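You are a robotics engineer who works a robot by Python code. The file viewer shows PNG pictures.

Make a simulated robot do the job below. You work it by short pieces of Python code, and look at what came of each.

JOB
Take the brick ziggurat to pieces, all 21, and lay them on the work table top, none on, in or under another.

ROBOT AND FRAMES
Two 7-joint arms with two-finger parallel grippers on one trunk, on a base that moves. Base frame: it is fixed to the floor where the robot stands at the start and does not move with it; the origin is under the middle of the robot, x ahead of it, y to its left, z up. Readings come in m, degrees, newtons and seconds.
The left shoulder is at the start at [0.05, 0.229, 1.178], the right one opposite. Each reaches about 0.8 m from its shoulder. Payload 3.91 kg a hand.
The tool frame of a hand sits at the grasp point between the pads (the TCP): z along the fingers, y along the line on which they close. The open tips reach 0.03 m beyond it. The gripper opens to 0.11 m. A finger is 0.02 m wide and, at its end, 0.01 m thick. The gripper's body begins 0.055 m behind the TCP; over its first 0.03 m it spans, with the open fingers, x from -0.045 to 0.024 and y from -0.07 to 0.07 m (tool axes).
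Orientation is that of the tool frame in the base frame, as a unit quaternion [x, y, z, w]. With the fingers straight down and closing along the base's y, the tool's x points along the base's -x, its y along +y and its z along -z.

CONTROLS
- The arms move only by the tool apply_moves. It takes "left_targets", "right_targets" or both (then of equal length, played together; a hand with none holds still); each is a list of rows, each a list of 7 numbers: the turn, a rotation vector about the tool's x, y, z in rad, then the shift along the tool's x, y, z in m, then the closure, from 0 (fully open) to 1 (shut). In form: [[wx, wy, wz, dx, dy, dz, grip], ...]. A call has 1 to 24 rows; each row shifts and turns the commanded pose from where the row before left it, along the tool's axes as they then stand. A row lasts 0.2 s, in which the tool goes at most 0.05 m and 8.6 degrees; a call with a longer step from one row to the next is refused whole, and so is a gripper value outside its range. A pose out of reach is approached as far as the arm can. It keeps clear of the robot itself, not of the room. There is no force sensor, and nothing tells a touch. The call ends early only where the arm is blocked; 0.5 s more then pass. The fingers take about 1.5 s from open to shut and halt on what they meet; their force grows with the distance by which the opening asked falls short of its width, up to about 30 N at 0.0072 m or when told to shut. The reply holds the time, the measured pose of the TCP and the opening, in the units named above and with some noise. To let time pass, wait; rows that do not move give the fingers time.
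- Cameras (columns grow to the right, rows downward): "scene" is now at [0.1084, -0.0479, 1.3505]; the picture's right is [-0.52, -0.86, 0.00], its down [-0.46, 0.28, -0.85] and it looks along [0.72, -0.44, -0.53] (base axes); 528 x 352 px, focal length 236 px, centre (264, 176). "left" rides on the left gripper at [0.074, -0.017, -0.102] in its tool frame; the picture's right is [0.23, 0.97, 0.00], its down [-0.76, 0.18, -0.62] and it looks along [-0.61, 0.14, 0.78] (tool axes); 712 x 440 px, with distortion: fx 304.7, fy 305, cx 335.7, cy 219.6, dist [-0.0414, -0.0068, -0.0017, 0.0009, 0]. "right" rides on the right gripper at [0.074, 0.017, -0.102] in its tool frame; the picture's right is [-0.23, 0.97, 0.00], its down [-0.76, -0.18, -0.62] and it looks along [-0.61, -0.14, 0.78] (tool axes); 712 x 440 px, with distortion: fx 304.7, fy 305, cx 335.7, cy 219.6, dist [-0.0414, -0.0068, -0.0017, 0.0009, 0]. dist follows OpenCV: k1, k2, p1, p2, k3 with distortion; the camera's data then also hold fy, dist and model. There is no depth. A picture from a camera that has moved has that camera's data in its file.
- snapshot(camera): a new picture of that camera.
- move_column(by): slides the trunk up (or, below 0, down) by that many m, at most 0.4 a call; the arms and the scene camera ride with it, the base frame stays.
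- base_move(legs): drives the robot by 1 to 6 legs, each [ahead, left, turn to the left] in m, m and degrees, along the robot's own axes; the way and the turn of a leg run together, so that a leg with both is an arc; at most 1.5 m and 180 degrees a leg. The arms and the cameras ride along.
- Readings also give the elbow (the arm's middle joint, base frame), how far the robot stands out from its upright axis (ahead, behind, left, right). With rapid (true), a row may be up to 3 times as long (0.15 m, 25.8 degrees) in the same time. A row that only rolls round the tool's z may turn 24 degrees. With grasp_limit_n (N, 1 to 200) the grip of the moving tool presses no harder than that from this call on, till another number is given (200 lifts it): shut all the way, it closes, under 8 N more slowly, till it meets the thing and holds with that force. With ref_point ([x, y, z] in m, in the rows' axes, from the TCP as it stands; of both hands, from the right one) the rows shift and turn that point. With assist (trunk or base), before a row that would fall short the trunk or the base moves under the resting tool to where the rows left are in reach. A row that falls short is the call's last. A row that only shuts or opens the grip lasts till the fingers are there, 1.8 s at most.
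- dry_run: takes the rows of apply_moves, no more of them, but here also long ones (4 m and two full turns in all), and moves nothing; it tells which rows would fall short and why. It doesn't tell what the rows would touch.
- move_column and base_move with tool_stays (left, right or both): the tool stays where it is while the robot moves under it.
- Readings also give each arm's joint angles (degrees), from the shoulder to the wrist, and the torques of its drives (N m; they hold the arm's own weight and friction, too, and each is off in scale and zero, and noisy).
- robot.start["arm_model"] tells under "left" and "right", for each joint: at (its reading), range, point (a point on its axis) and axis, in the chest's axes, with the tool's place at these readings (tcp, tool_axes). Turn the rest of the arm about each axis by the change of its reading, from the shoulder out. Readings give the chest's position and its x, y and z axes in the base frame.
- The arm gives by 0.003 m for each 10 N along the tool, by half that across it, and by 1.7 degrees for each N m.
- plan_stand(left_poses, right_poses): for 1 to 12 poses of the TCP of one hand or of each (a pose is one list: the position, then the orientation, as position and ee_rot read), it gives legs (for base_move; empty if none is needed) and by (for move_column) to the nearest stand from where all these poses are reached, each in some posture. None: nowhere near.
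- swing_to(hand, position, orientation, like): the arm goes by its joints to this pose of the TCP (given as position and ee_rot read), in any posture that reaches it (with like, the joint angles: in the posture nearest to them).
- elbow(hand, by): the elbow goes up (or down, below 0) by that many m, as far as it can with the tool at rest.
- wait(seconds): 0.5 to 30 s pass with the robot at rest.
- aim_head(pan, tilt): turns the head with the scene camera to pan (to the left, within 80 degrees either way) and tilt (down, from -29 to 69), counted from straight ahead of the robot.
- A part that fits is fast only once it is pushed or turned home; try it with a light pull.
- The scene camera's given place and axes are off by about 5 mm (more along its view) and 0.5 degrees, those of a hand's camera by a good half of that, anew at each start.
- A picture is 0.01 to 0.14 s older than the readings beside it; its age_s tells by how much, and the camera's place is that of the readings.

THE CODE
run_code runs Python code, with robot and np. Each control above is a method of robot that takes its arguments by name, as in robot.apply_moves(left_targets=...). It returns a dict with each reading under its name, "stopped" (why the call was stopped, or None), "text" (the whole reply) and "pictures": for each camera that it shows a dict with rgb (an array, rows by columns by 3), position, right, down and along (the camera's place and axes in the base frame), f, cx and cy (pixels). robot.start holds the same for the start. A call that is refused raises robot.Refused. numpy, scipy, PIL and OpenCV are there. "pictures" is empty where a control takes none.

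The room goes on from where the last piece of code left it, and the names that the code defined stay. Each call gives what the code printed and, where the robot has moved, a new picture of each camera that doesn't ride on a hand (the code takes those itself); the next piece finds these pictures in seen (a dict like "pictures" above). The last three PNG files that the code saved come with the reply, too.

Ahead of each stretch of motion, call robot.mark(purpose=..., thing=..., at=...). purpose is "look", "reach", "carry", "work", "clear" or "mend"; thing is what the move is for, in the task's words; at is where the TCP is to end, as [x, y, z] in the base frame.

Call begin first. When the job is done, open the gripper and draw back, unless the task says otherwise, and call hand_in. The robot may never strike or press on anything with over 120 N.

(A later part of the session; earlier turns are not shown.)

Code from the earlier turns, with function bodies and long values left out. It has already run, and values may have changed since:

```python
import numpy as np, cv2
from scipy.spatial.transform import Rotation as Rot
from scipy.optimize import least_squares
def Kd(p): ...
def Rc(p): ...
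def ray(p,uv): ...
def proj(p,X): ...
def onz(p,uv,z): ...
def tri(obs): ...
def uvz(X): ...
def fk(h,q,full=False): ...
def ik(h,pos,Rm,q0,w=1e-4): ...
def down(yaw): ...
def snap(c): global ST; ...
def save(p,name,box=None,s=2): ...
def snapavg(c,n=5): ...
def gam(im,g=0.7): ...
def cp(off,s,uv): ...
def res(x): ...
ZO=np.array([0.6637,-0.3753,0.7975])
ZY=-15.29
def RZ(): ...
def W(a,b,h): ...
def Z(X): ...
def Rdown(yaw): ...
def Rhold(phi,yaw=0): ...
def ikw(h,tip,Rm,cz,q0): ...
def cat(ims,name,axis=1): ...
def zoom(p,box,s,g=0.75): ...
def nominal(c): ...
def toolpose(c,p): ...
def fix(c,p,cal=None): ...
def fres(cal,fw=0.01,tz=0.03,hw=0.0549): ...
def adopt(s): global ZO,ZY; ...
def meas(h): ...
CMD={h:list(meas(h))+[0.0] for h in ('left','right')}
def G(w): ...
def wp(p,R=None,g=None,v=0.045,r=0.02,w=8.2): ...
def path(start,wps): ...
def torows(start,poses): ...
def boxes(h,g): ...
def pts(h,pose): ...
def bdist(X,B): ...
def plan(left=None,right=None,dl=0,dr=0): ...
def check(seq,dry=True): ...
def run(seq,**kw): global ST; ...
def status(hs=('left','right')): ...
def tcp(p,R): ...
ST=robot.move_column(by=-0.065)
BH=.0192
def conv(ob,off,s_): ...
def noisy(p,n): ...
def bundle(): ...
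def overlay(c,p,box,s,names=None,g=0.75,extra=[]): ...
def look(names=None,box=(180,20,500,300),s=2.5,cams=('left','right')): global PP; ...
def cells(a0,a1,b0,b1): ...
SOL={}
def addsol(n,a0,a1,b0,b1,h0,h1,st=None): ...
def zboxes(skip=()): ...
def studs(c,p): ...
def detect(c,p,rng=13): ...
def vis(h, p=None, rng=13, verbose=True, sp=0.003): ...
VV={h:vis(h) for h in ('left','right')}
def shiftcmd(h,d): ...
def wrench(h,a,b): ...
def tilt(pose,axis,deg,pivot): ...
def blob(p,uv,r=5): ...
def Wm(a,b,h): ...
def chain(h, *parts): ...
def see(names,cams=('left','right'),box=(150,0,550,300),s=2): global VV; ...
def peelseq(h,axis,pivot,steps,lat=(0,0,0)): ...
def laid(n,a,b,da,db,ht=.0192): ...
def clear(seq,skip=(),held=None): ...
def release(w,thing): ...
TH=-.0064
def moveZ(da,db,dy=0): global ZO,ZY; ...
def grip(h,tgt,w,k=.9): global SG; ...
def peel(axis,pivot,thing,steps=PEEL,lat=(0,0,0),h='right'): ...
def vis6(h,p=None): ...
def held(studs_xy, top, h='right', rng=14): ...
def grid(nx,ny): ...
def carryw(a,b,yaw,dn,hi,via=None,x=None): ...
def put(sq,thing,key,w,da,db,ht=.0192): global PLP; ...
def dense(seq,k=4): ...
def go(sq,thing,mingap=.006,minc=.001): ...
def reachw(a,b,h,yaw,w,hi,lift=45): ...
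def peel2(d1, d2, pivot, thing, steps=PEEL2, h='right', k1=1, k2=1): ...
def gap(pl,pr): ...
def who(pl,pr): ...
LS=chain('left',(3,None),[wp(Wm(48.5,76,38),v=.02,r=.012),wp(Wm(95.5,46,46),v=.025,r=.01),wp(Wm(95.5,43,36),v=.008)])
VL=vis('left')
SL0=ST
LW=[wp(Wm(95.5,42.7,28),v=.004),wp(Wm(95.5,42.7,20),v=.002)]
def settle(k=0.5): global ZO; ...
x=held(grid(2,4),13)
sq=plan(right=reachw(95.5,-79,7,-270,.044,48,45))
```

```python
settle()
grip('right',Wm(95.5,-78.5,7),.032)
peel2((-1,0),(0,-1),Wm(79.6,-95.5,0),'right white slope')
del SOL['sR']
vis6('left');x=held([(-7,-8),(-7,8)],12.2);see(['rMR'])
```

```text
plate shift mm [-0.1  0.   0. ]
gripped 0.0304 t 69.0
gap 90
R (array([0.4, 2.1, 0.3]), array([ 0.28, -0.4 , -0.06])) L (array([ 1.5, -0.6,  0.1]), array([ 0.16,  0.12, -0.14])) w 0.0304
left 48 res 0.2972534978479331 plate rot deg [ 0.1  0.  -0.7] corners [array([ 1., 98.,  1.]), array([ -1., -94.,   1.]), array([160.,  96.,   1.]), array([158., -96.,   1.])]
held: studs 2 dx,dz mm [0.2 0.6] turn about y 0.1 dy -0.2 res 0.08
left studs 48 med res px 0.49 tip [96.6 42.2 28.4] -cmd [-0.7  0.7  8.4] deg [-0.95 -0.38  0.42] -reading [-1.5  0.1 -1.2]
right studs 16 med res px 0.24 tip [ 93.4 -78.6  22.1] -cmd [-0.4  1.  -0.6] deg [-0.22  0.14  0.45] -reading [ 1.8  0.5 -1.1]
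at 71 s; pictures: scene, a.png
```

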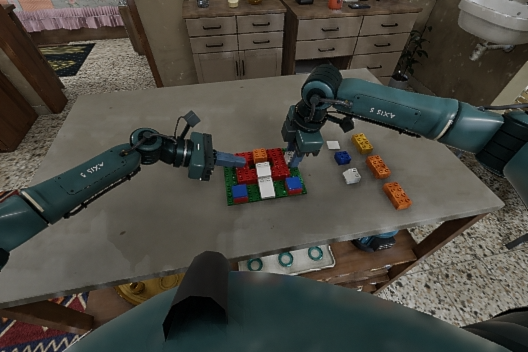

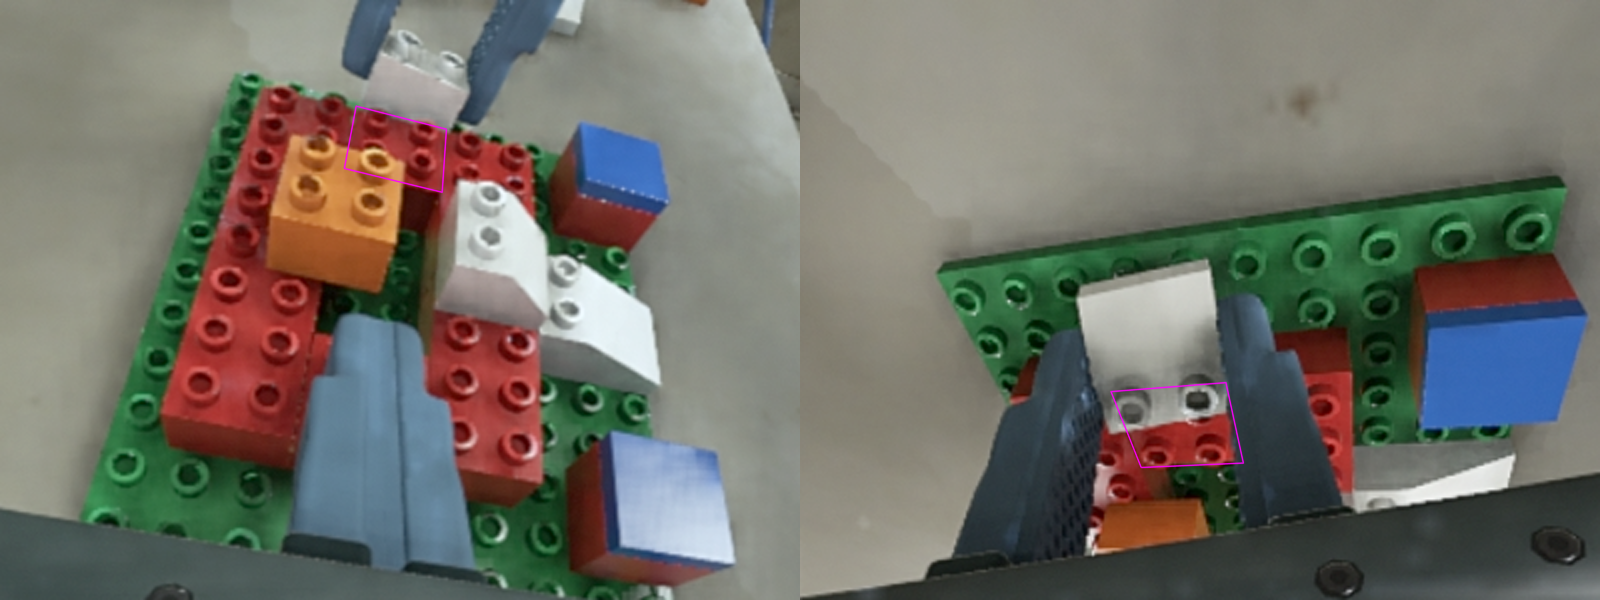

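```python
def yawZ(dy,about=(96,45)):
    global ZO,ZY
    c=Wm(about[0],about[1],0);ZY+=dy;ZO=ZO+c-Wm(about[0],about[1],0)
yawZ(-.45)
sq=plan(right=carryw(-42,-220,-180,7.4,48));clear(sq,held=(16,16,8))
put(sq,'right white slope','sR',.044,32,32)
sq=plan(right=reachw(112,-.5,25.5,-180,.042,66,48));go(sq,'small orange brick',mingap=.003)
status(['right']);see(['oB'])
```

```text
right to bricks mm [25, 33, 36, 41, 46, 50, 40, 33, 30, 34, 38, 39, 36, 36]
held to bricks [14, 23, 25, 32, 36, 38, 28, 22, 21, 24, 28, 31, 30, 30]
placed right white slope tip [ -43.1 -221.1    0.9] cmd h -0.5 w 0.0304
min gap 7 to bricks [21, 32, 34, 35, 39, 37, 28, 28, 30, 29, 20, 20, 20, 20, 12, 6, 4, 4, 4, 2]
right tip [110.7  -1.7  27.4] err mm [-1.3 -1.2  1.9] deg [-0.06 -0.09  0.06] w 0.0426 q [76.5, 22.0, -81.2, 77.0, -103.0, 90.7, 54.9] tq [14.4, 0.26, 5.53, 1.84, -0.02, -0.16, -0.22]
left studs 38 med res px 0.34 tip [96.6 42.1 28.5] -cmd [-0.7  0.6  8.5] deg [-0.85 -0.46  0.08] -reading [-0.9 -0.3 -0.9]
right studs 44 med res px 0.38 tip [111.8  -0.5  26.4] -cmd [-0.2 -0.   0.9] deg [-0.09 -0.06  0.26] -reading [ 1.2  1.5 -1. ]
at 77 s; pictures: scene, a.png
```

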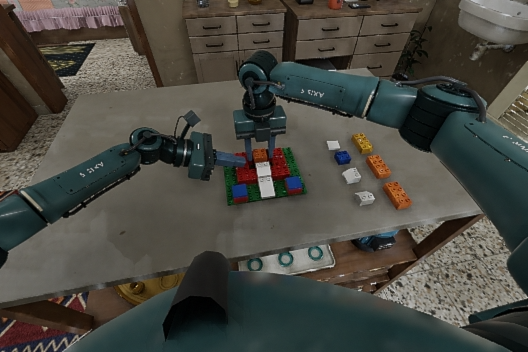

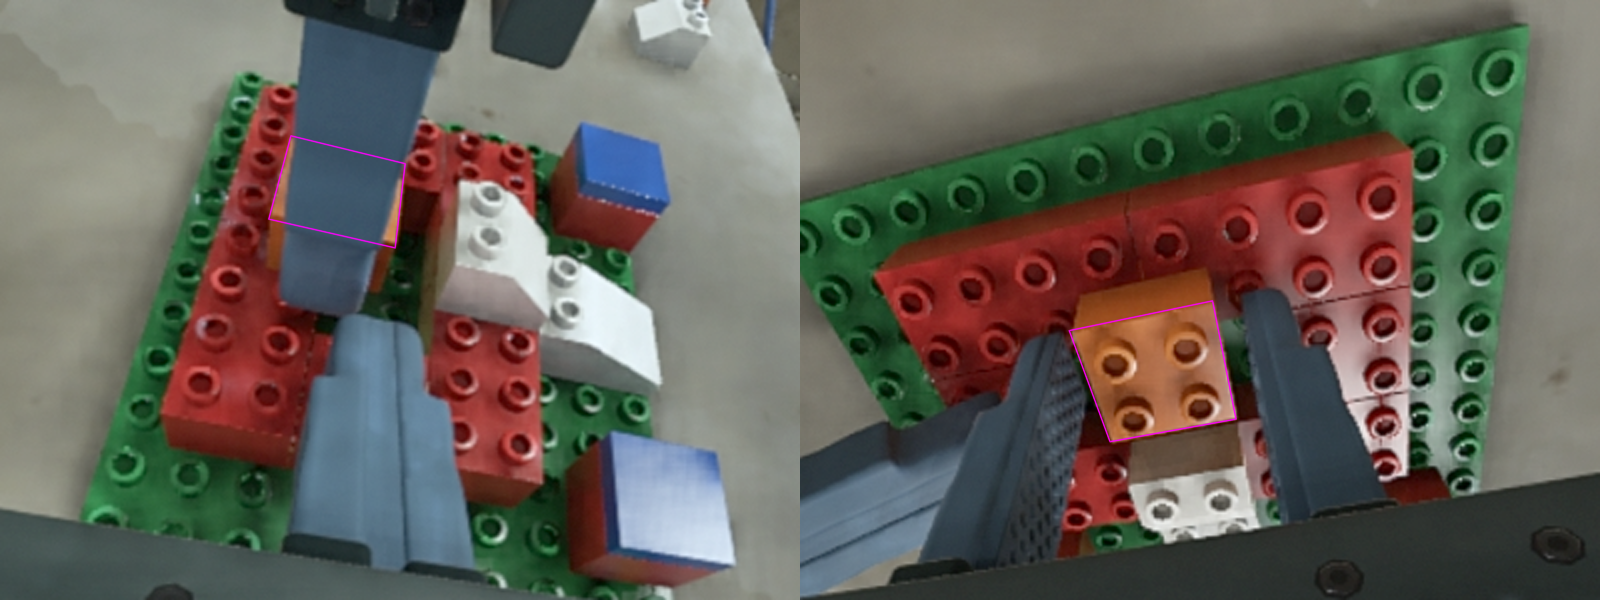

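```python
settle()
del SOL['rB'],SOL['rF']
addsol('rBL',7,9,0,4,0,BH);addsol('rBR',7,9,-4,0,0,BH);addsol('rFL',3,5,0,4,0,BH);addsol('rFR',3,5,-4,0,0,BH)
grip('right',Wm(112,0,25.7),.032)
peel2((0,-1),(1,0),Wm(127.4,-16,19.2),'small orange brick',k2=.5)
del SOL['oB']
vis6('left');x=held(grid(2,2),12.7);see(['sU'])
```

```text
plate shift mm [-0.1 -0.2  0. ]
gripped 0.0307 t 78.0
gap 25
R (array([-1.5, -0.7, -0.9]), array([0.23, 0.11, 0.06])) L (array([ 0.8,  0.2, -0.1]), array([-0.08,  0.12, -0.2 ])) w 0.0307
left 47 res 0.12690577411500215 plate rot deg [ 0.  -0.  -0.2] corners [array([ 1., 97.,  1.]), array([  0., -95.,   1.]), array([160.,  96.,   1.]), array([159., -96.,   1.])]
held: studs 4 dx,dz mm [-1.2 -1.3] turn about y -0.4 dy 0.1 res 0.28
left studs 46 med res px 0.41 tip [96.7 42.2 28.6] -cmd [-0.8  0.5  8.6] deg [-0.86 -0.43  0.05] -reading [-0.9 -0.4 -0.8]
right studs 47 med res px 0.28 tip [112.6  -1.2  40.1] -cmd [ 0.1  0.2 -0.2] deg [-0.26 -0.28  0.14] -reading [0.5 0.4 0.3]
at 80 s; pictures: scene, a.png
```

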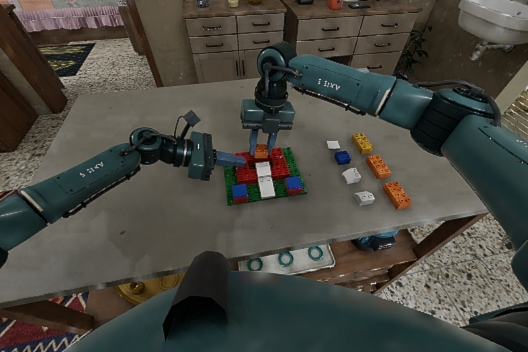

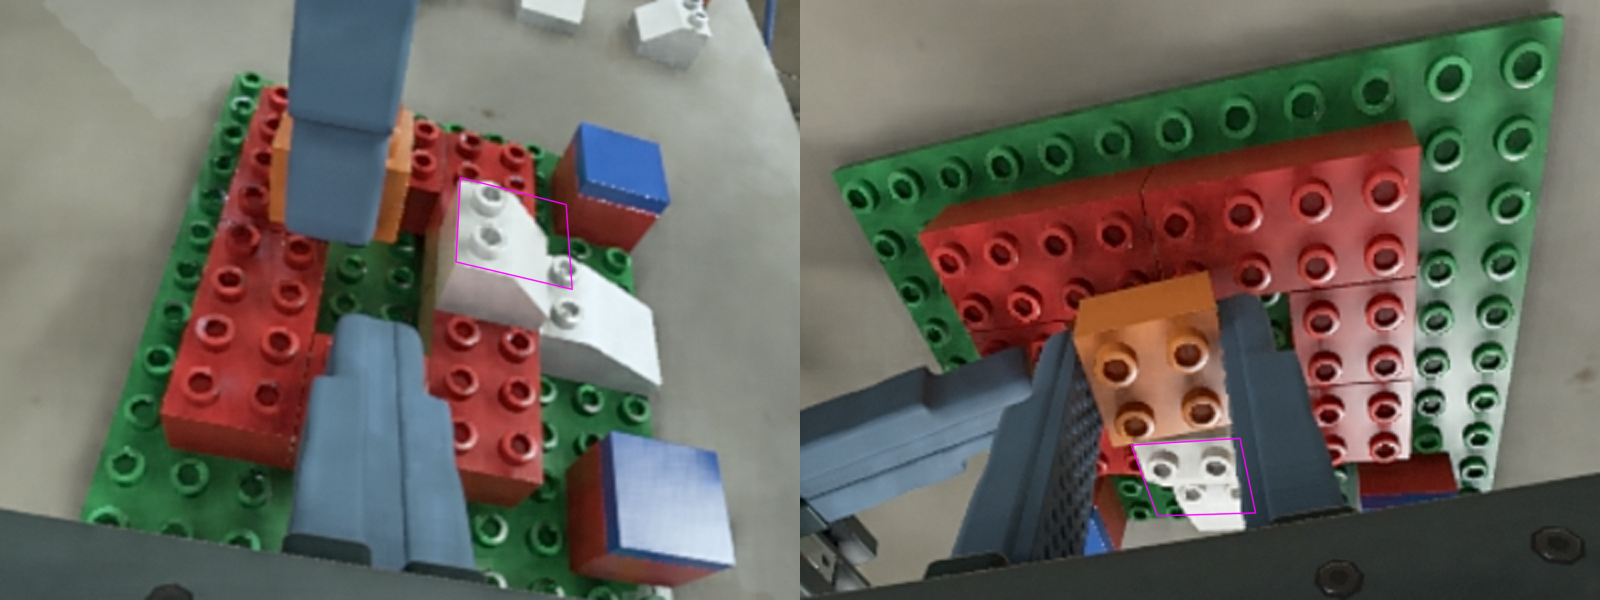

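```python
sq=plan(right=carryw(148,-150,-180,6.5,52,x=x));clear(sq,held=(16,16,6))
put(sq,'small orange brick','oB',.044,32,32)
sq=plan(right=reachw(67,0,25.5,-180,.043,62,48));go(sq,'upper white slope',mingap=.004)
status(['right']);see(['sU'])
```

```text
right to bricks mm [25, 25, 43, 51, 42, 41]
held to bricks [18, 19, 36, 43, 36, 36]
placed small orange brick tip [ 147.3 -147.8   -0.1] cmd h -2.7 w 0.0307
min gap 12 to bricks [21, 33, 34, 30, 32, 18, 16, 18, 12, 8, 5, 5, 5, 2]
right tip [69.2  1.3 24.6] err mm [ 2.2  1.3 -0.9] deg [-0.07 -0.37  0.08] w 0.0437 q [74.3, 26.2, -80.6, 89.5, -104.4, 92.0, 62.9] tq [13.21, -0.35, 5.86, 1.58, 0.06, -0.11, -0.28]
left studs 43 med res px 0.37 tip [96.6 42.1 28.5] -cmd [-0.9  0.5  8.5] deg [-0.87 -0.44  0.03] -reading [-1.1 -0.5 -1. ]
right studs 43 med res px 0.33 tip [68.3  1.3 24.2] -cmd [ 1.3  1.3 -1.3] deg [-0.08 -0.36  0.25] -reading [-0.8  0.2 -0.4]
at 84 s; pictures: scene, a.png
```

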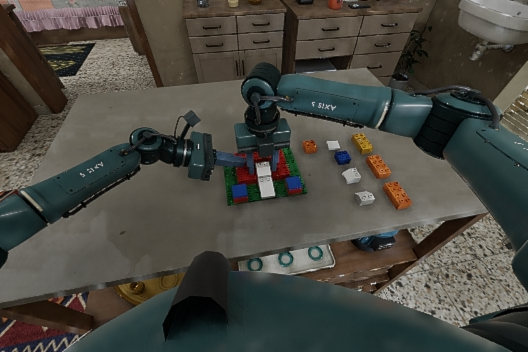

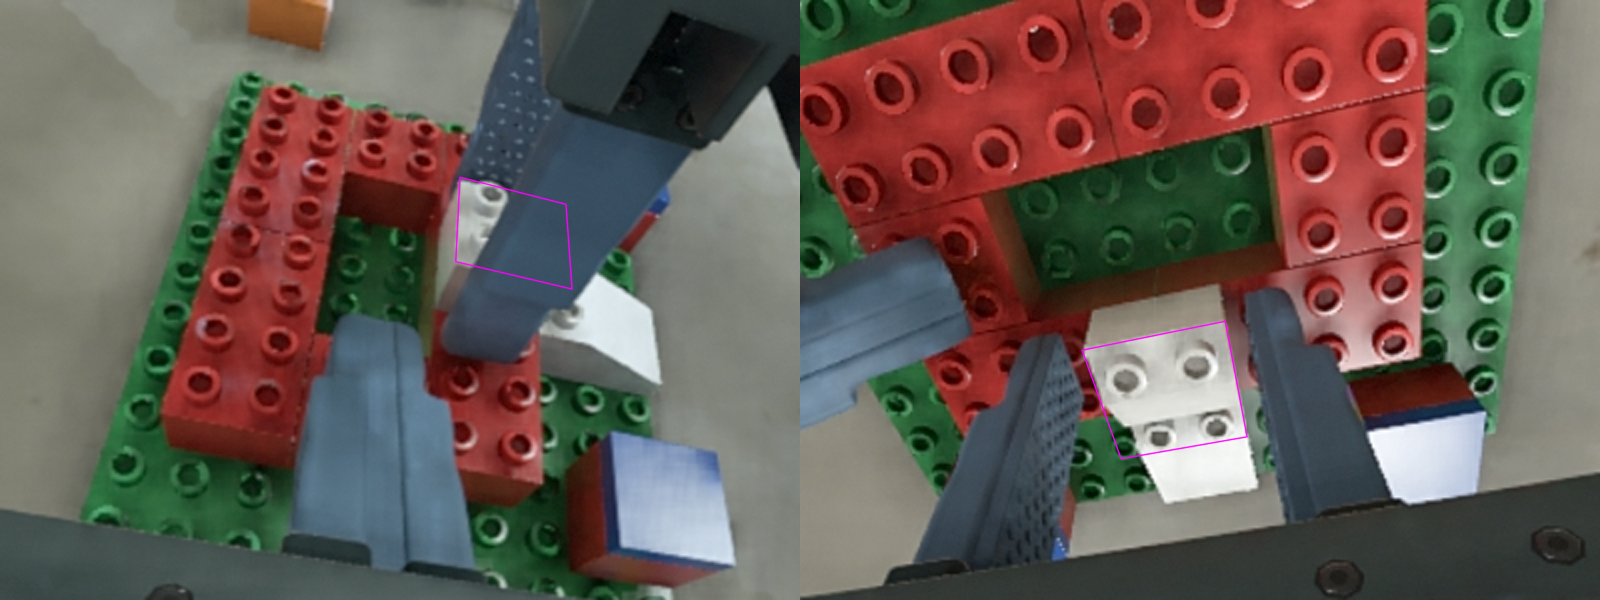

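```python
def flat(h='left'):
    p=snap(h);q=p
    for it in range(2):
        ob=detect(h,q,16);X=ZO+np.array([o[0] for o in ob])@RZ().T;uv=np.array([o[1] for o in ob])
        def f(n): return np.r_[(proj(fix(h,noisy(p,n)),X)-uv).ravel()/.6,n/[.02,.02,.02,.05,.05,.05]]
        s=least_squares(f,np.zeros(6),x_scale=.001,loss='soft_l1');s=least_squares(f,s.x,x_scale=.001,loss='cauchy',f_scale=2);q=noisy(p,s.x)
    r=np.degrees(RZ().T@-s.x[3:]);print('plate rot',r.round(1),'studs',len(ob));assert np.hypot(r[0],r[1])<.9 and len(ob)>12,'plate not flat'
    return r
def offcheck(key,st,top):
    global PK
    del SOL[key];PK={c:snap(c) for c in('left','right')}
    cat([zoom(PK[c],(150,0,550,300),2) for c in PK],'b.png')
    r=flat();x=held(st,top);assert x is not None and abs(x[1])<.003 and abs(x[2])<.12,'held?'
    if abs(r[2])>.3: yawZ(.7*r[2])
    return x
settle()
grip('right',Wm(67,0,25.5),.032)
peel2((0,-1),(1,0),Wm(79.6,-16,19.2),'upper white slope')
x=offcheck('sU',[(4.7,-8),(4.7,8)],12.9)
sq=plan(right=carryw(96,-150,-180,6.3,50,x=x));clear(sq,held=(20,16,6))
put(sq,'upper white slope','sU',.044,38,32)
sq=plan(right=reachw(31,0,6.5,-180,.043,50,46));go(sq,'front white slope',mingap=.004)
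status(['right']);see(['sF'])
```

```text
plate shift mm [0.4 0.1 0. ]
gripped 0.0307 t 84.3
gap 27
R (array([-0.5,  0.7, -0.3]), array([ 0.34, -0.01, -0.08])) L (array([-1.8,  0.2,  0.6]), array([ 0.1 , -0.12,  0.26])) w 0.0307
plate rot [ 0.  -0.  -0.2] studs 48
held: studs 2 dx,dz mm [ 0.1 -0.2] turn about y -0.0 dy -0.3 res 0.01
right to bricks mm [23, 24, 42, 28, 25, 25]
held to bricks [15, 18, 30, 17, 15, 15]
placed upper white slope tip [  94.8 -150.     0.2] cmd h -1.8 w 0.0307
min gap 45 to bricks [20, 30, 27, 24, 25, 21, 18, 21, 15, 8, 5, 5, 5, 2]
right tip [28.3 -0.6  8.9] err mm [-2.7 -0.6  2.4] deg [ 0.07 -0.11 -0.05] w 0.0436 q [71.2, 29.5, -81.6, 98.8, -106.3, 91.3, 68.9] tq [12.67, 0.61, 5.84, 1.91, 0.01, -0.12, -0.27]
left studs 55 med res px 0.29 tip [96.6 42.2 28.5] -cmd [-0.5  0.7  8.5] deg [-0.95 -0.47  0.08] -reading [-0.5  0.1 -0.5]
right studs 28 med res px 0.34 tip [28.8  0.   7.2] -cmd [-2.2  0.   0.7] deg [ 0.08 -0.14  0.19] -reading [ 0.5  0.9 -1.6]
at 90 s; pictures: scene, b.png, a.png
```

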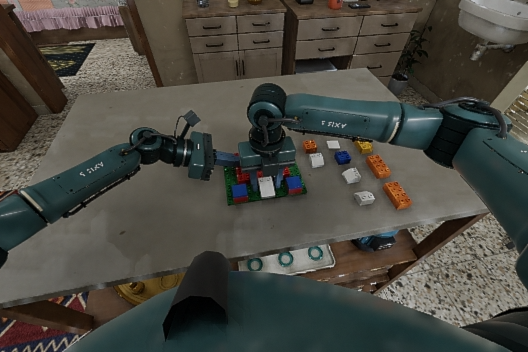

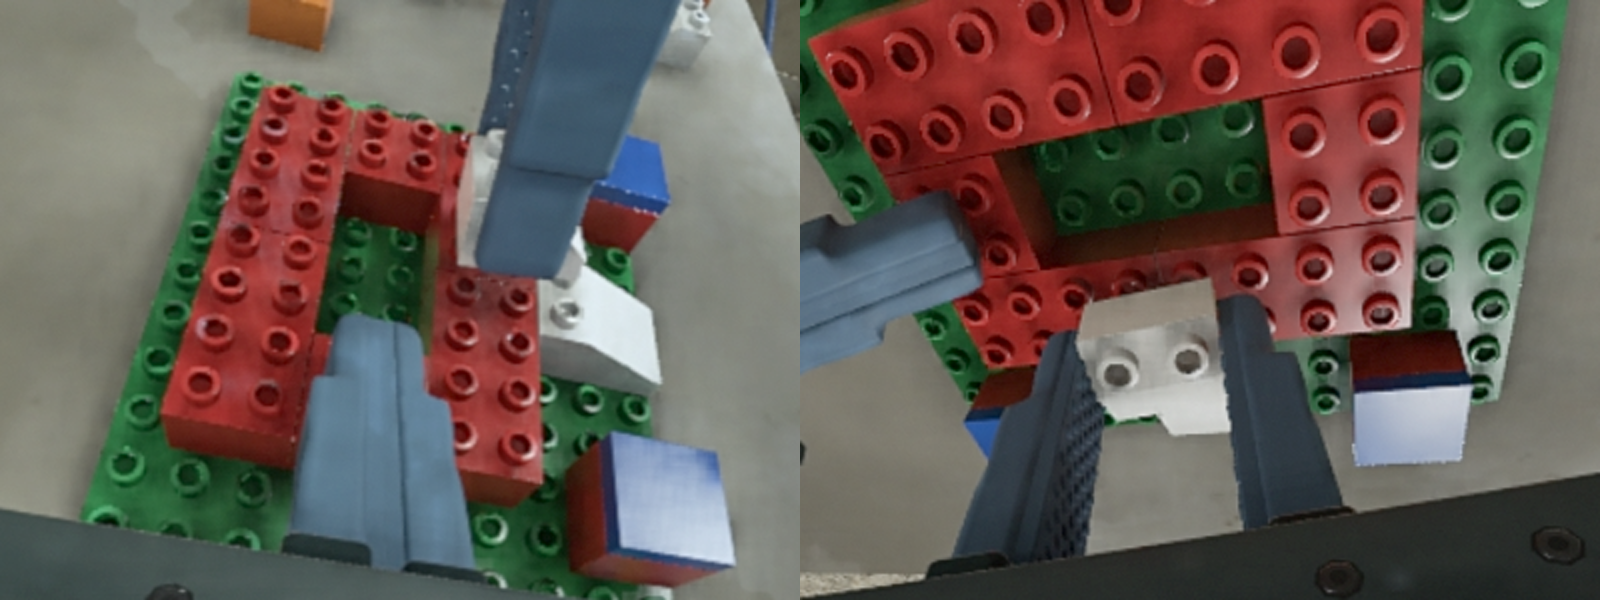

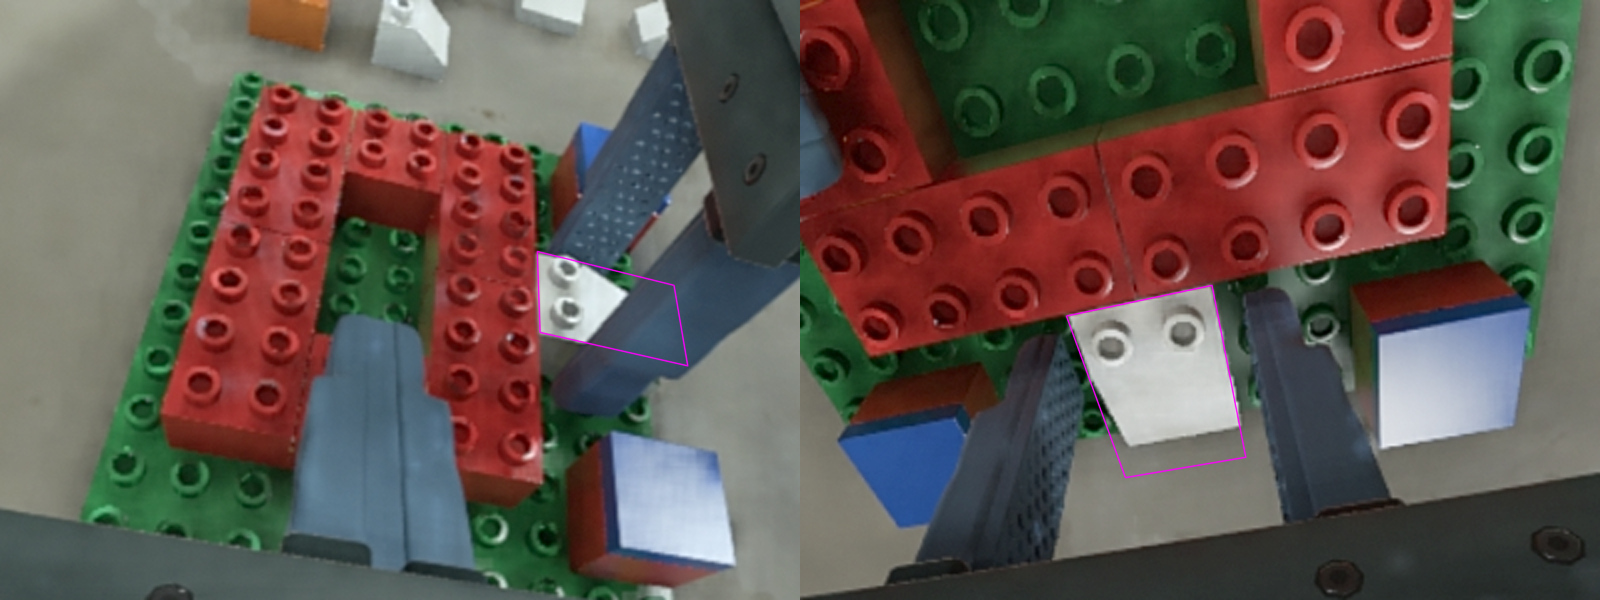

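```python
settle()
grip('right',Wm(30,0,6.7),.032)
peel2((0,-1),(-1,0),Wm(0,-16,0),'front white slope')
x=offcheck('sF',[(9.8,-8),(9.8,8)],12.5)
sq=plan(right=carryw(-55,-150,-180,6.7,52,x=x));clear(sq,held=(30,16,7))
put(sq,'front white slope','sF',.044,60,32)
sq=plan([wp(CMD['left'][0]-[0,0,.004],v=.001)],reachw(95.5,-47.8,6.5,-180,.043,48,46));LOFF=np.array([0,0,.013]);go(sq,'middle right red brick',mingap=.004)
status();print(wrench('left',SL0,ST));see(['rMR'])
```

```text
plate shift mm [-0.1 -0.2  0. ]
gripped 0.0306 t 90.9
gap 50
R (array([-4.3, -5.8,  1.9]), array([ 1.38, -1.23,  0.02])) L (array([-2.9,  1.5,  0.8]), array([-0.01, -0.3 ,  0.56])) w 0.0306
plate rot [ 0.  -0.  -0.1] studs 59
held: studs 2 dx,dz mm [0.7 0.5] turn about y -0.7 dy -0.3 res 0.33
right to bricks mm [29, 19, 21, 48, 47, 41, 40]
held to bricks [20, 11, 13, 31, 40, 39, 39]
placed front white slope tip [ -53.3 -149.6    1.3] cmd h -0.7 w 0.0306
min gap 49 to bricks [19, 29, 27, 18, 17, 17, 18, 24, 22, 21, 13, 6, 5, 5, 5, 2]
left tip [97.7 42.1 28.4] err mm [ 0.6  0.5 12.4] deg [-1.19 -0.63 -0.07] w 0.0 q [57.9, 25.6, -73.6, 73.4, -54.3, 46.6, -76.8] tq [4.49, 3.17, -2.19, -1.0, -2.02, 0.23, 0.0]
right tip [ 96.3 -46.9   6.1] err mm [ 0.8  0.9 -0.4] deg [ 0.06 -0.25  0.07] w 0.0434 q [73.4, 30.4, -80.5, 84.1, -104.4, 89.3, 53.5] tq [14.3, -0.05, 5.87, 1.6, 0.03, -0.1, -0.29]
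(array([ -2.7,   0.8, -17.8]), array([-0.22, -0.38,  0.79]))
left studs 57 med res px 0.37 tip [96.6 42.3 28.7] -cmd [-0.5  0.6 12.7] deg [-1.24 -0.63 -0.02] -reading [-1.1  0.3  0.2]
right studs 42 med res px 0.34 tip [ 97.2 -46.3   7.1] -cmd [1.7 1.5 0.6] deg [ 0.06 -0.24  0.16] -reading [0.9 0.7 1. ]
at 98 s; pictures: scene, b.png, a.png
```

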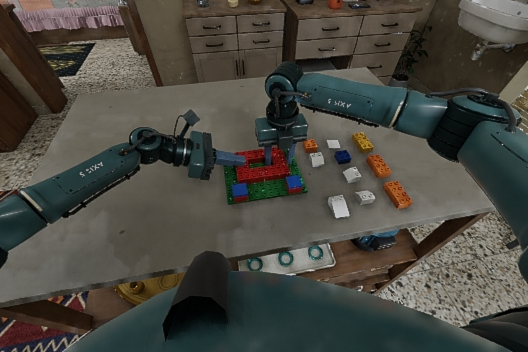

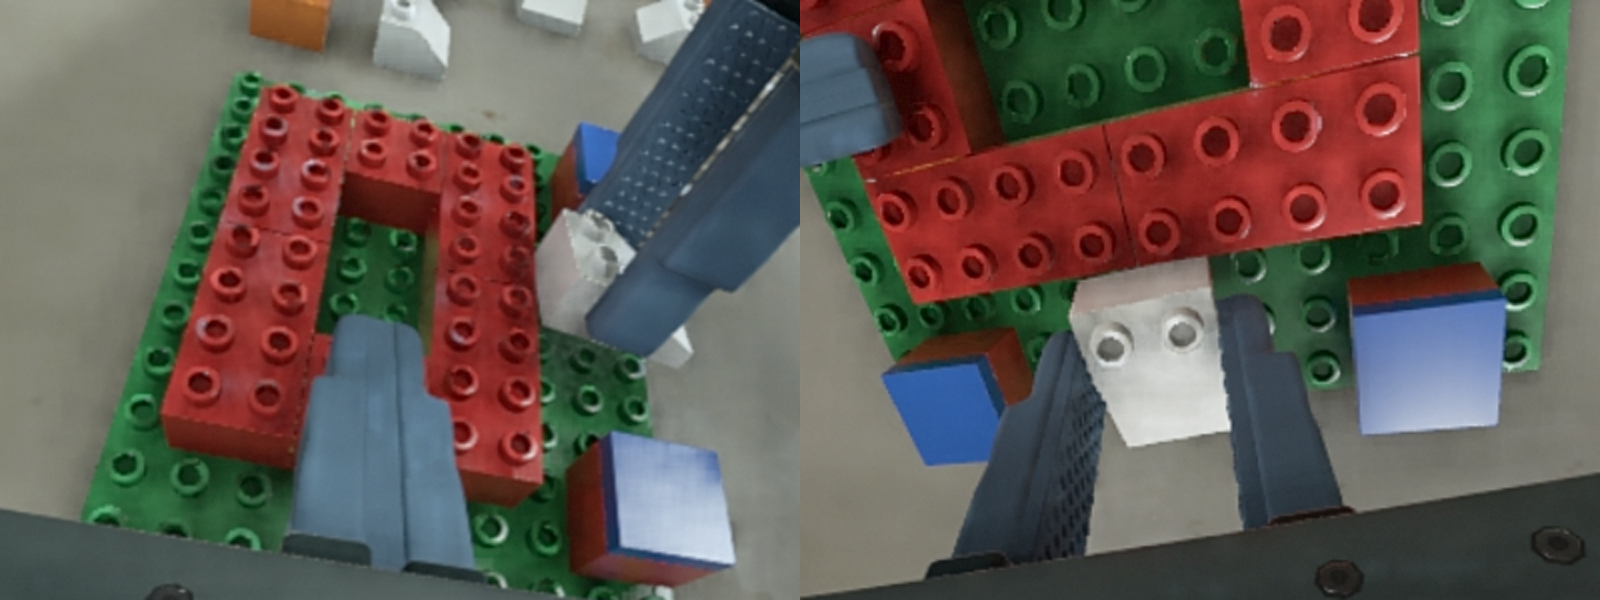

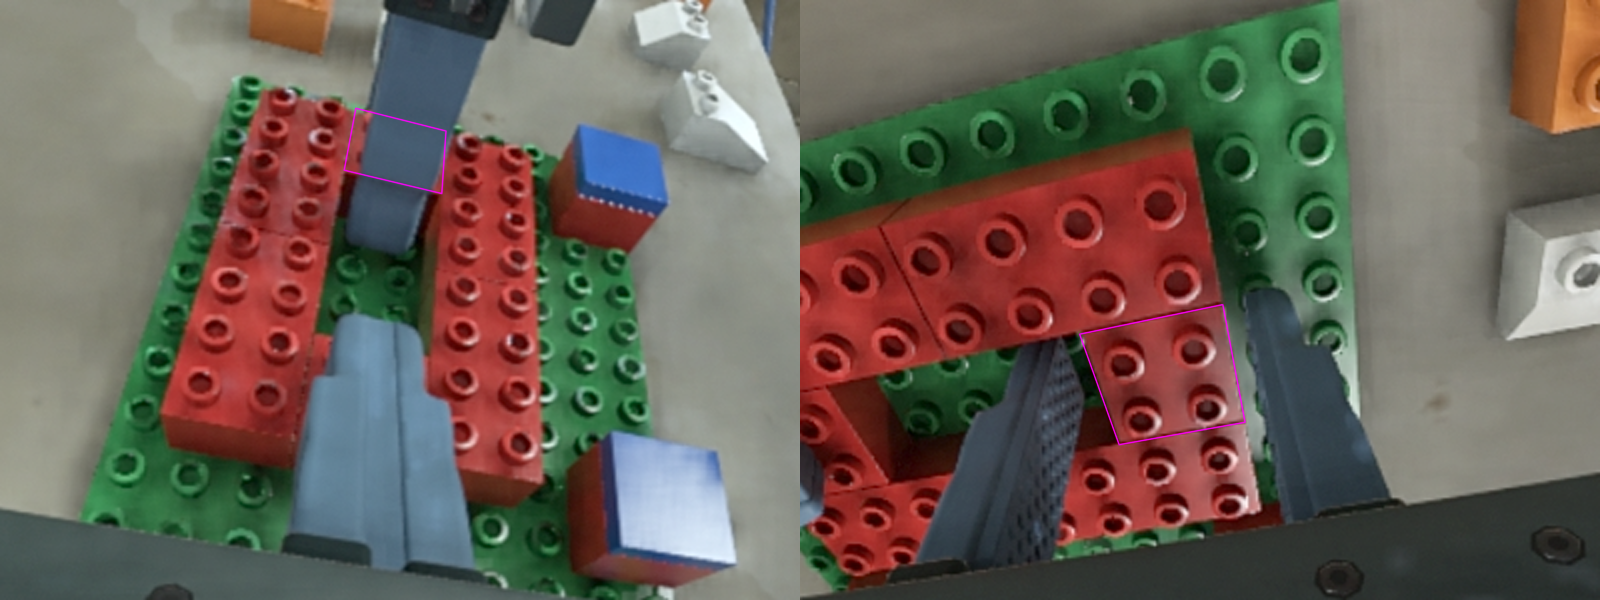

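```python
settle()
grip('right',Wm(95.5,-47.8,7),.032)
peel2((0,-1),(1,0),Wm(95.5,-63.7,0),'middle right red brick',steps=[(2.5,0,0),(6,0,.3),(10,0,1),(13,0,2.5),(14,0,6),(14,0,10)])
x=offcheck('rMR',grid(2,2),12.2)
```

```text
plate shift mm [ 0.1 -0.2  0. ]
gripped 0.0302 t 98.9
gap 64
R (array([-5.5, -2.3, -0.5]), array([ 0.9 , -1.3 , -0.27])) L (array([-2.7,  0.3,  1.3]), array([ 0.37, -0.3 ,  0.85])) w 0.0302
plate rot [ 0.1 -0.  -0.2] studs 62
held: studs 4 dx,dz mm [-0.5  0.3] turn about y -1.8 dy -0.3 res 0.06
at 100 s; pictures: scene, b.png
```

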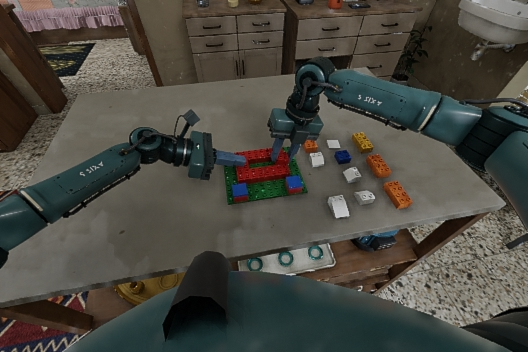

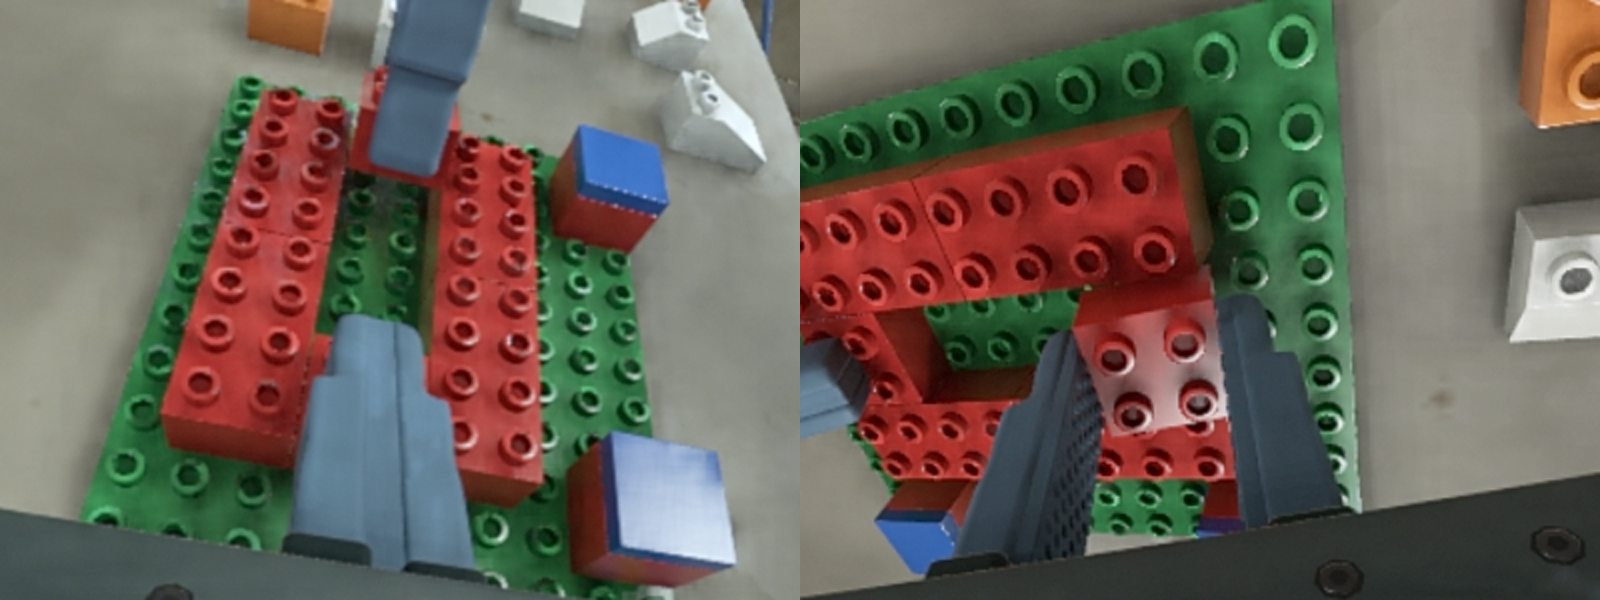

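```python
sq=plan(right=carryw(42,-150,-180,7,58,x=x));clear({'right':dense([CMD['right']]+sq['right'],2)},held=(16,16,7))
put(sq,'middle right red brick','rMR',.044,32,32)
sq=plan(right=reachw(16,-63.7,21,-180,.044,48,44));go(sq,'blue tile of the right post',mingap=.004)
status(['right']);see(['tR'])
```

```text
right to bricks mm [11, 24, 28, 34, 36, 33, 28, 27, 23, 23, 23, 23]
held to bricks [1, 15, 22, 26, 26, 25, 19, 19, 17, 17, 17, 17]
placed middle right red brick tip [  40.4 -152.8    0.6] cmd h -0.6 w 0.0302
min gap 89 to bricks [19, 22, 16, 17, 14, 13, 9, 6, 6, 6]
right tip [ 16.1 -64.7  20.3] err mm [ 0.1 -1.  -0.7] deg [-0.17 -0.14  0.05] w 0.0442 q [70.6, 41.1, -79.0, 106.7, -104.6, 92.3, 64.8] tq [11.44, 1.13, 5.7, 2.03, -0.05, -0.16, -0.31]
left studs 68 med res px 0.41 tip [96.6 42.3 28.6] -cmd [-0.5  0.4 12.6] deg [-1.26 -0.63  0.11] -reading [-1.2  0.5  0.1]
right studs 47 med res px 0.4 tip [ 16.9 -63.4  20.6] -cmd [ 0.9  0.3 -0.4] deg [-0.13 -0.24  0.28] -reading [0.6 1.5 0.5]
at 104 s; pictures: scene, a.png
```

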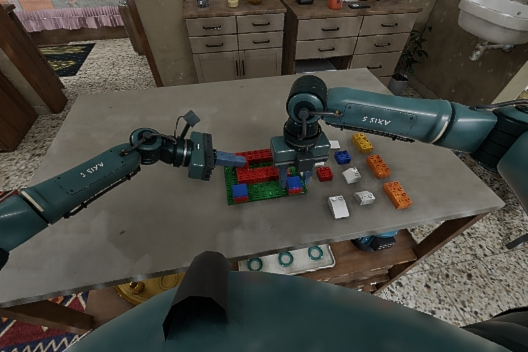

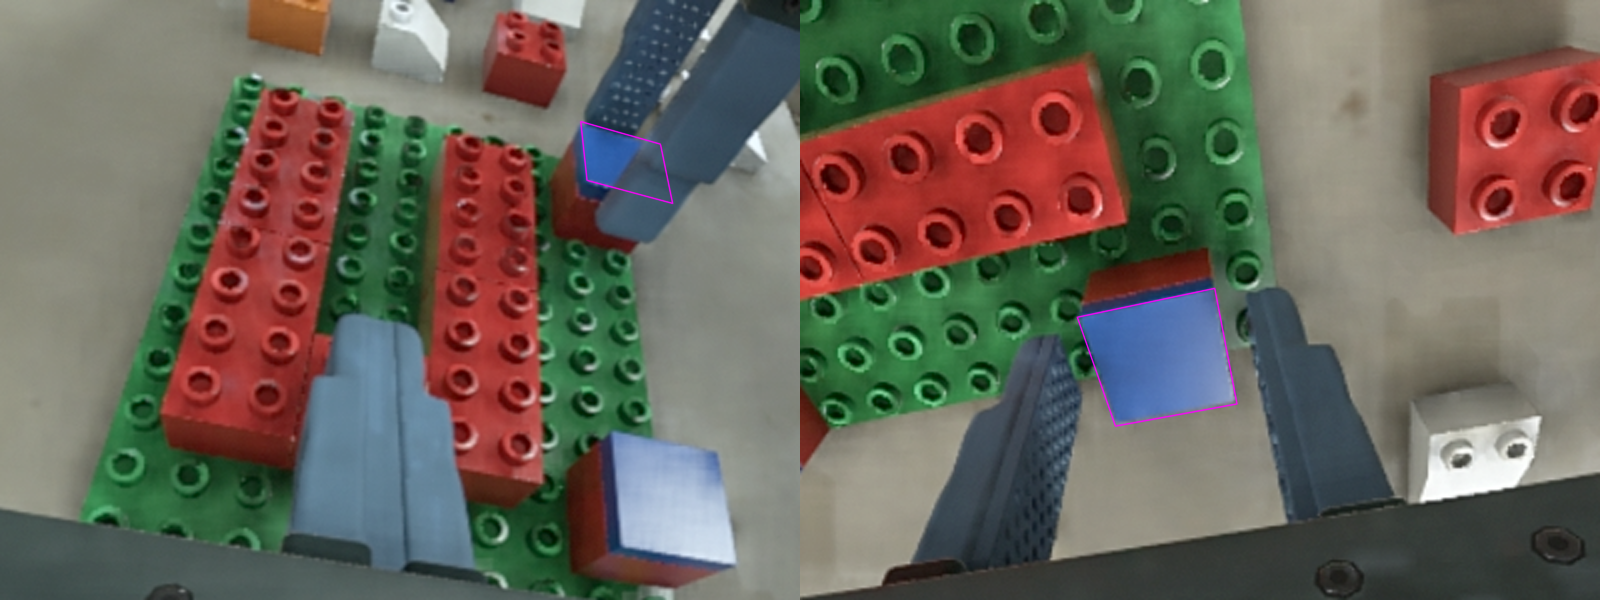

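```python
settle()
grip('right',Wm(16,-63.7,20.7),.032);vis('right')
def peeltile(b,thing):
    piv=Wm(0,b-16,19.2);out=[]
    for t1,t2,up,lat in [(2,0,0,.8),(4.5,.5,.2,1.2),(7.5,2,.8,1.2),(10,3,2.5,1),(11,3,6,.5),(11,3,10,0)]:
        v=np.array([t1,-t2,0.]);n=np.linalg.norm(v);q=tilt(CMD['right'],v/n,n,piv);out.append([q[0]+RZ()@[0,lat/1000,up/1000],q[1],q[2]])
    robot.mark(purpose='work',thing=thing,at=tcp(*out[-1][:2]));run(plan(right=out));print(ST['right_width'])
peeltile(-63.7,'blue tile of the right post')
flat();see(['pR'])
```

```text
plate shift mm [ 0.  -0.4  0. ]
gripped 0.0304 t 105.2
right studs 46 med res px 0.32 tip [ 15.7 -63.9  20.7] -cmd [-0.3 -0.2 -0. ] deg [-0.24 -0.43  0.33] -reading [1.5 1.2 0.3]
0.0304
plate rot [ 0.1 -0.1 -0.3] studs 66
left studs 67 med res px 0.43 tip [96.7 42.3 28.6] -cmd [-0.4  0.1 12.6] deg [-1.25 -0.62  0.11] -reading [-1.1  0.2  0.1]
right studs 47 med res px 0.29 tip [ 14.3 -65.6  34.8] -cmd [-1.6 -1.3  0.2] deg [ 0.03 -0.21  0.26] -reading [1.6 1.1 0.1]
at 107 s; pictures: scene, a.png
```

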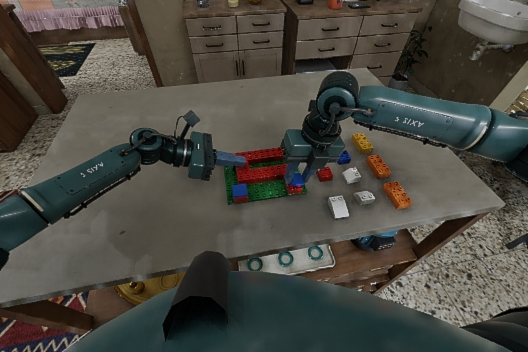

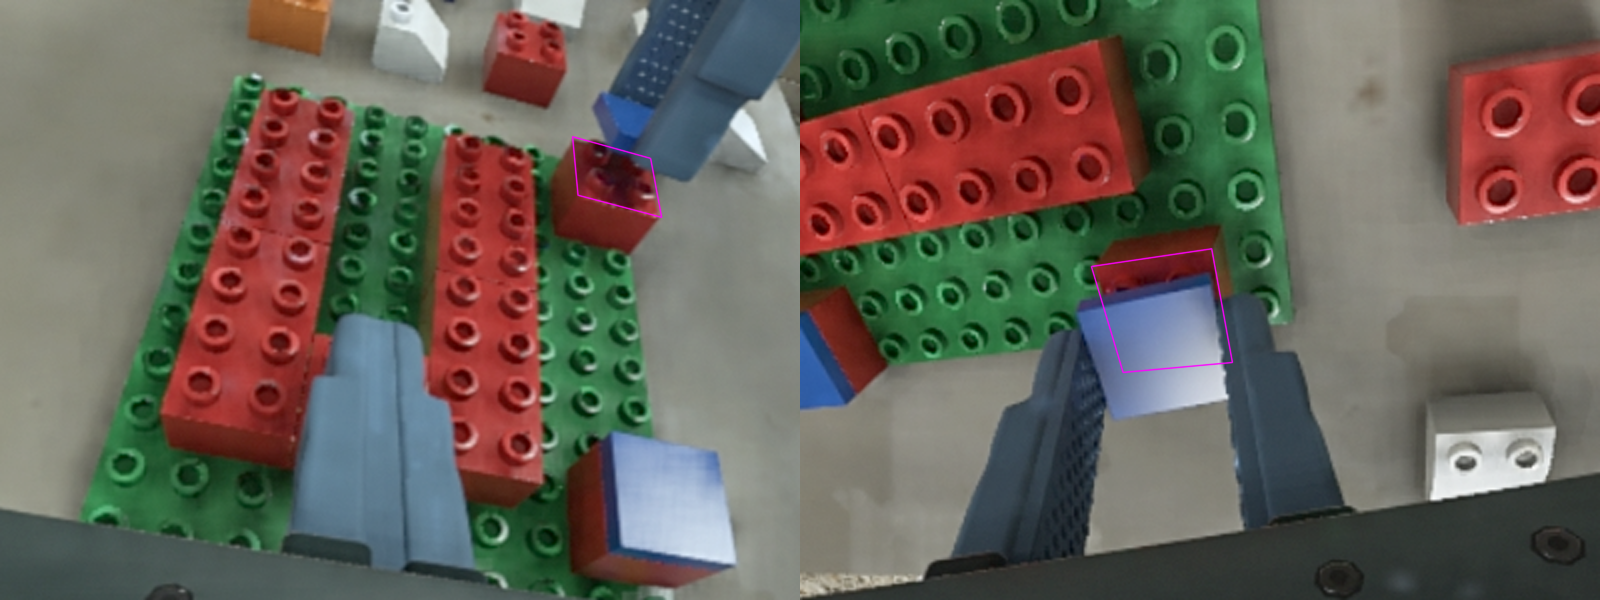

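```python
del SOL['tR'];yawZ(-.2)
def carrylow(a,b,yaw,dn,hi,x=None,over=30):
    z=Z(CMD['right'][0])*1000;R=Rdown(yaw)
    if x is not None: R=R@Rot.from_rotvec([0,-x[2],0]).as_matrix();dn=dn+x[1]*1000
    th=TH*1000+dn
    return [wp(Wm(z[0],z[1],max(hi,z[2]+4)),v=.03,r=.012),wp(Wm(a,b,th+over),R,r=.015,v=.035,w=8.4),wp(Wm(a,b,th+7),v=.02,r=.004),wp(Wm(a,b,th-1),v=.008)]
sq=plan(right=carrylow(-58,-72,-180,1.5,38));clear({'right':dense([CMD['right']]+sq['right'],2)},held=(16,16,2))
put(sq,'blue tile of the right post','tR',.044,32,32,.003)
sq=plan(right=reachw(16,-63.7,6.7,-180,.044,42,22));go(sq,'right red post',mingap=.004)
status(['right']);see(['pR'])
```

```text
right to bricks mm [9, 10, 16, 29, 38, 47, 47, 46, 46, 46]
held to bricks [6, 7, 10, 23, 32, 41, 41, 42, 42, 41]
placed blue tile of the right post tip [-60.4 -73.3  -5.2] cmd h -5.9 w 0.0304
min gap 82 to bricks [19, 13, 11, 9, 6, 6, 6, 3]
right tip [ 12.9 -64.    5.5] err mm [-3.1 -0.3 -1.2] deg [ 0.06 -0.21  0.14] w 0.0437 q [68.2, 41.3, -79.2, 106.7, -106.7, 90.9, 64.8] tq [11.24, 0.92, 5.67, 2.27, -0.02, -0.12, -0.23]
left studs 69 med res px 0.42 tip [96.7 42.3 28.7] -cmd [-0.4  0.1 12.7] deg [-1.28 -0.64 -0.07] -reading [-0.9  0.2  0.1]
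right studs 45 med res px 0.42 tip [ 13.4 -64.1   5.9] -cmd [-2.6 -0.4 -0.8] deg [ 0.09 -0.3   0.26] -reading [ 0.3 -0.1  0.5]
at 110 s; pictures: scene, a.png
```

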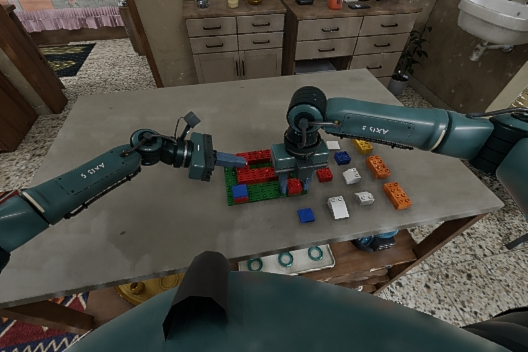

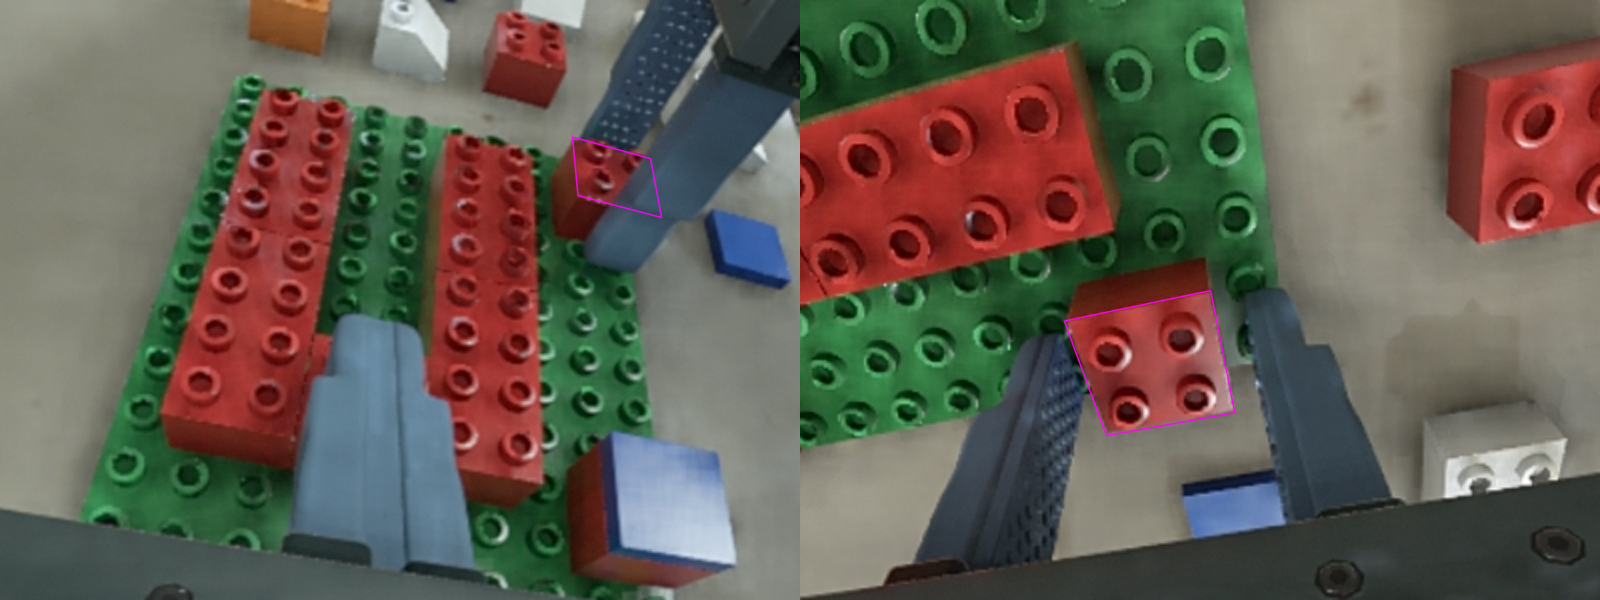

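```python
settle()
grip('right',Wm(16,-63.7,6.7),.032)
peel2((0,-1),(-1,0),Wm(0,-79.6,0),'right red post')
x=offcheck('pR',grid(2,2),12.5)
sq=plan(right=carrylow(-58,0,-180,6.7,26,x=x,over=26));clear({'right':dense([CMD['right']]+sq['right'],2)},held=(16,16,7))
put(sq,'right red post','pR',.044,32,32)
sq=plan(right=reachw(16,63.7,21,-180,.044,46,38));go(sq,'blue tile of the left post',mingap=.006)
status(['right']);see(['tL'])
```

```text
plate shift mm [0.1 0.  0. ]
gripped 0.0306 t 110.8
gap 86
R (array([-3.2, -1. , -2.3]), array([ 0.65, -0.37, -0.03])) L (array([ 3.7, -0.3, -1.2]), array([-0.36,  0.41, -1.13])) w 0.0306
plate rot [0.1 0.1 0.1] studs 73
held: studs 4 dx,dz mm [-0.5 -0.2] turn about y -3.7 dy -0.2 res 0.1
right to bricks mm [18, 21, 24, 30, 39, 49, 48, 47, 47, 46]
held to bricks [10, 14, 15, 21, 30, 41, 40, 41, 41, 41]
placed right red post tip [-59.1  -1.2   0.9] cmd h -0.9 w 0.0306
min gap 5 to bricks [16, 23, 16, 14, 13, 13, 9, 6, 6, 6]
Traceback (most recent call last):
  File "code54", line 8, in <module>
    sq=plan(right=reachw(16,63.7,21,-180,.044,46,38));go(sq,'blue tile of the left post',mingap=.006)
                                                      ~~^^^^^^^^^^^^^^^^^^^^^^^^^^^^^^^^^^^^^^^^^^^^^
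  File "code34", line 11, in go
    print('min gap',round(g*1000),'to bricks',[int(1000*v) for v in c]);assert g>mingap and min(c)>minc
                                                                               ^^^^^^^^^^^^^^^^^^^^^^^^
AssertionError
at 115 s; pictures: scene, b.png
```

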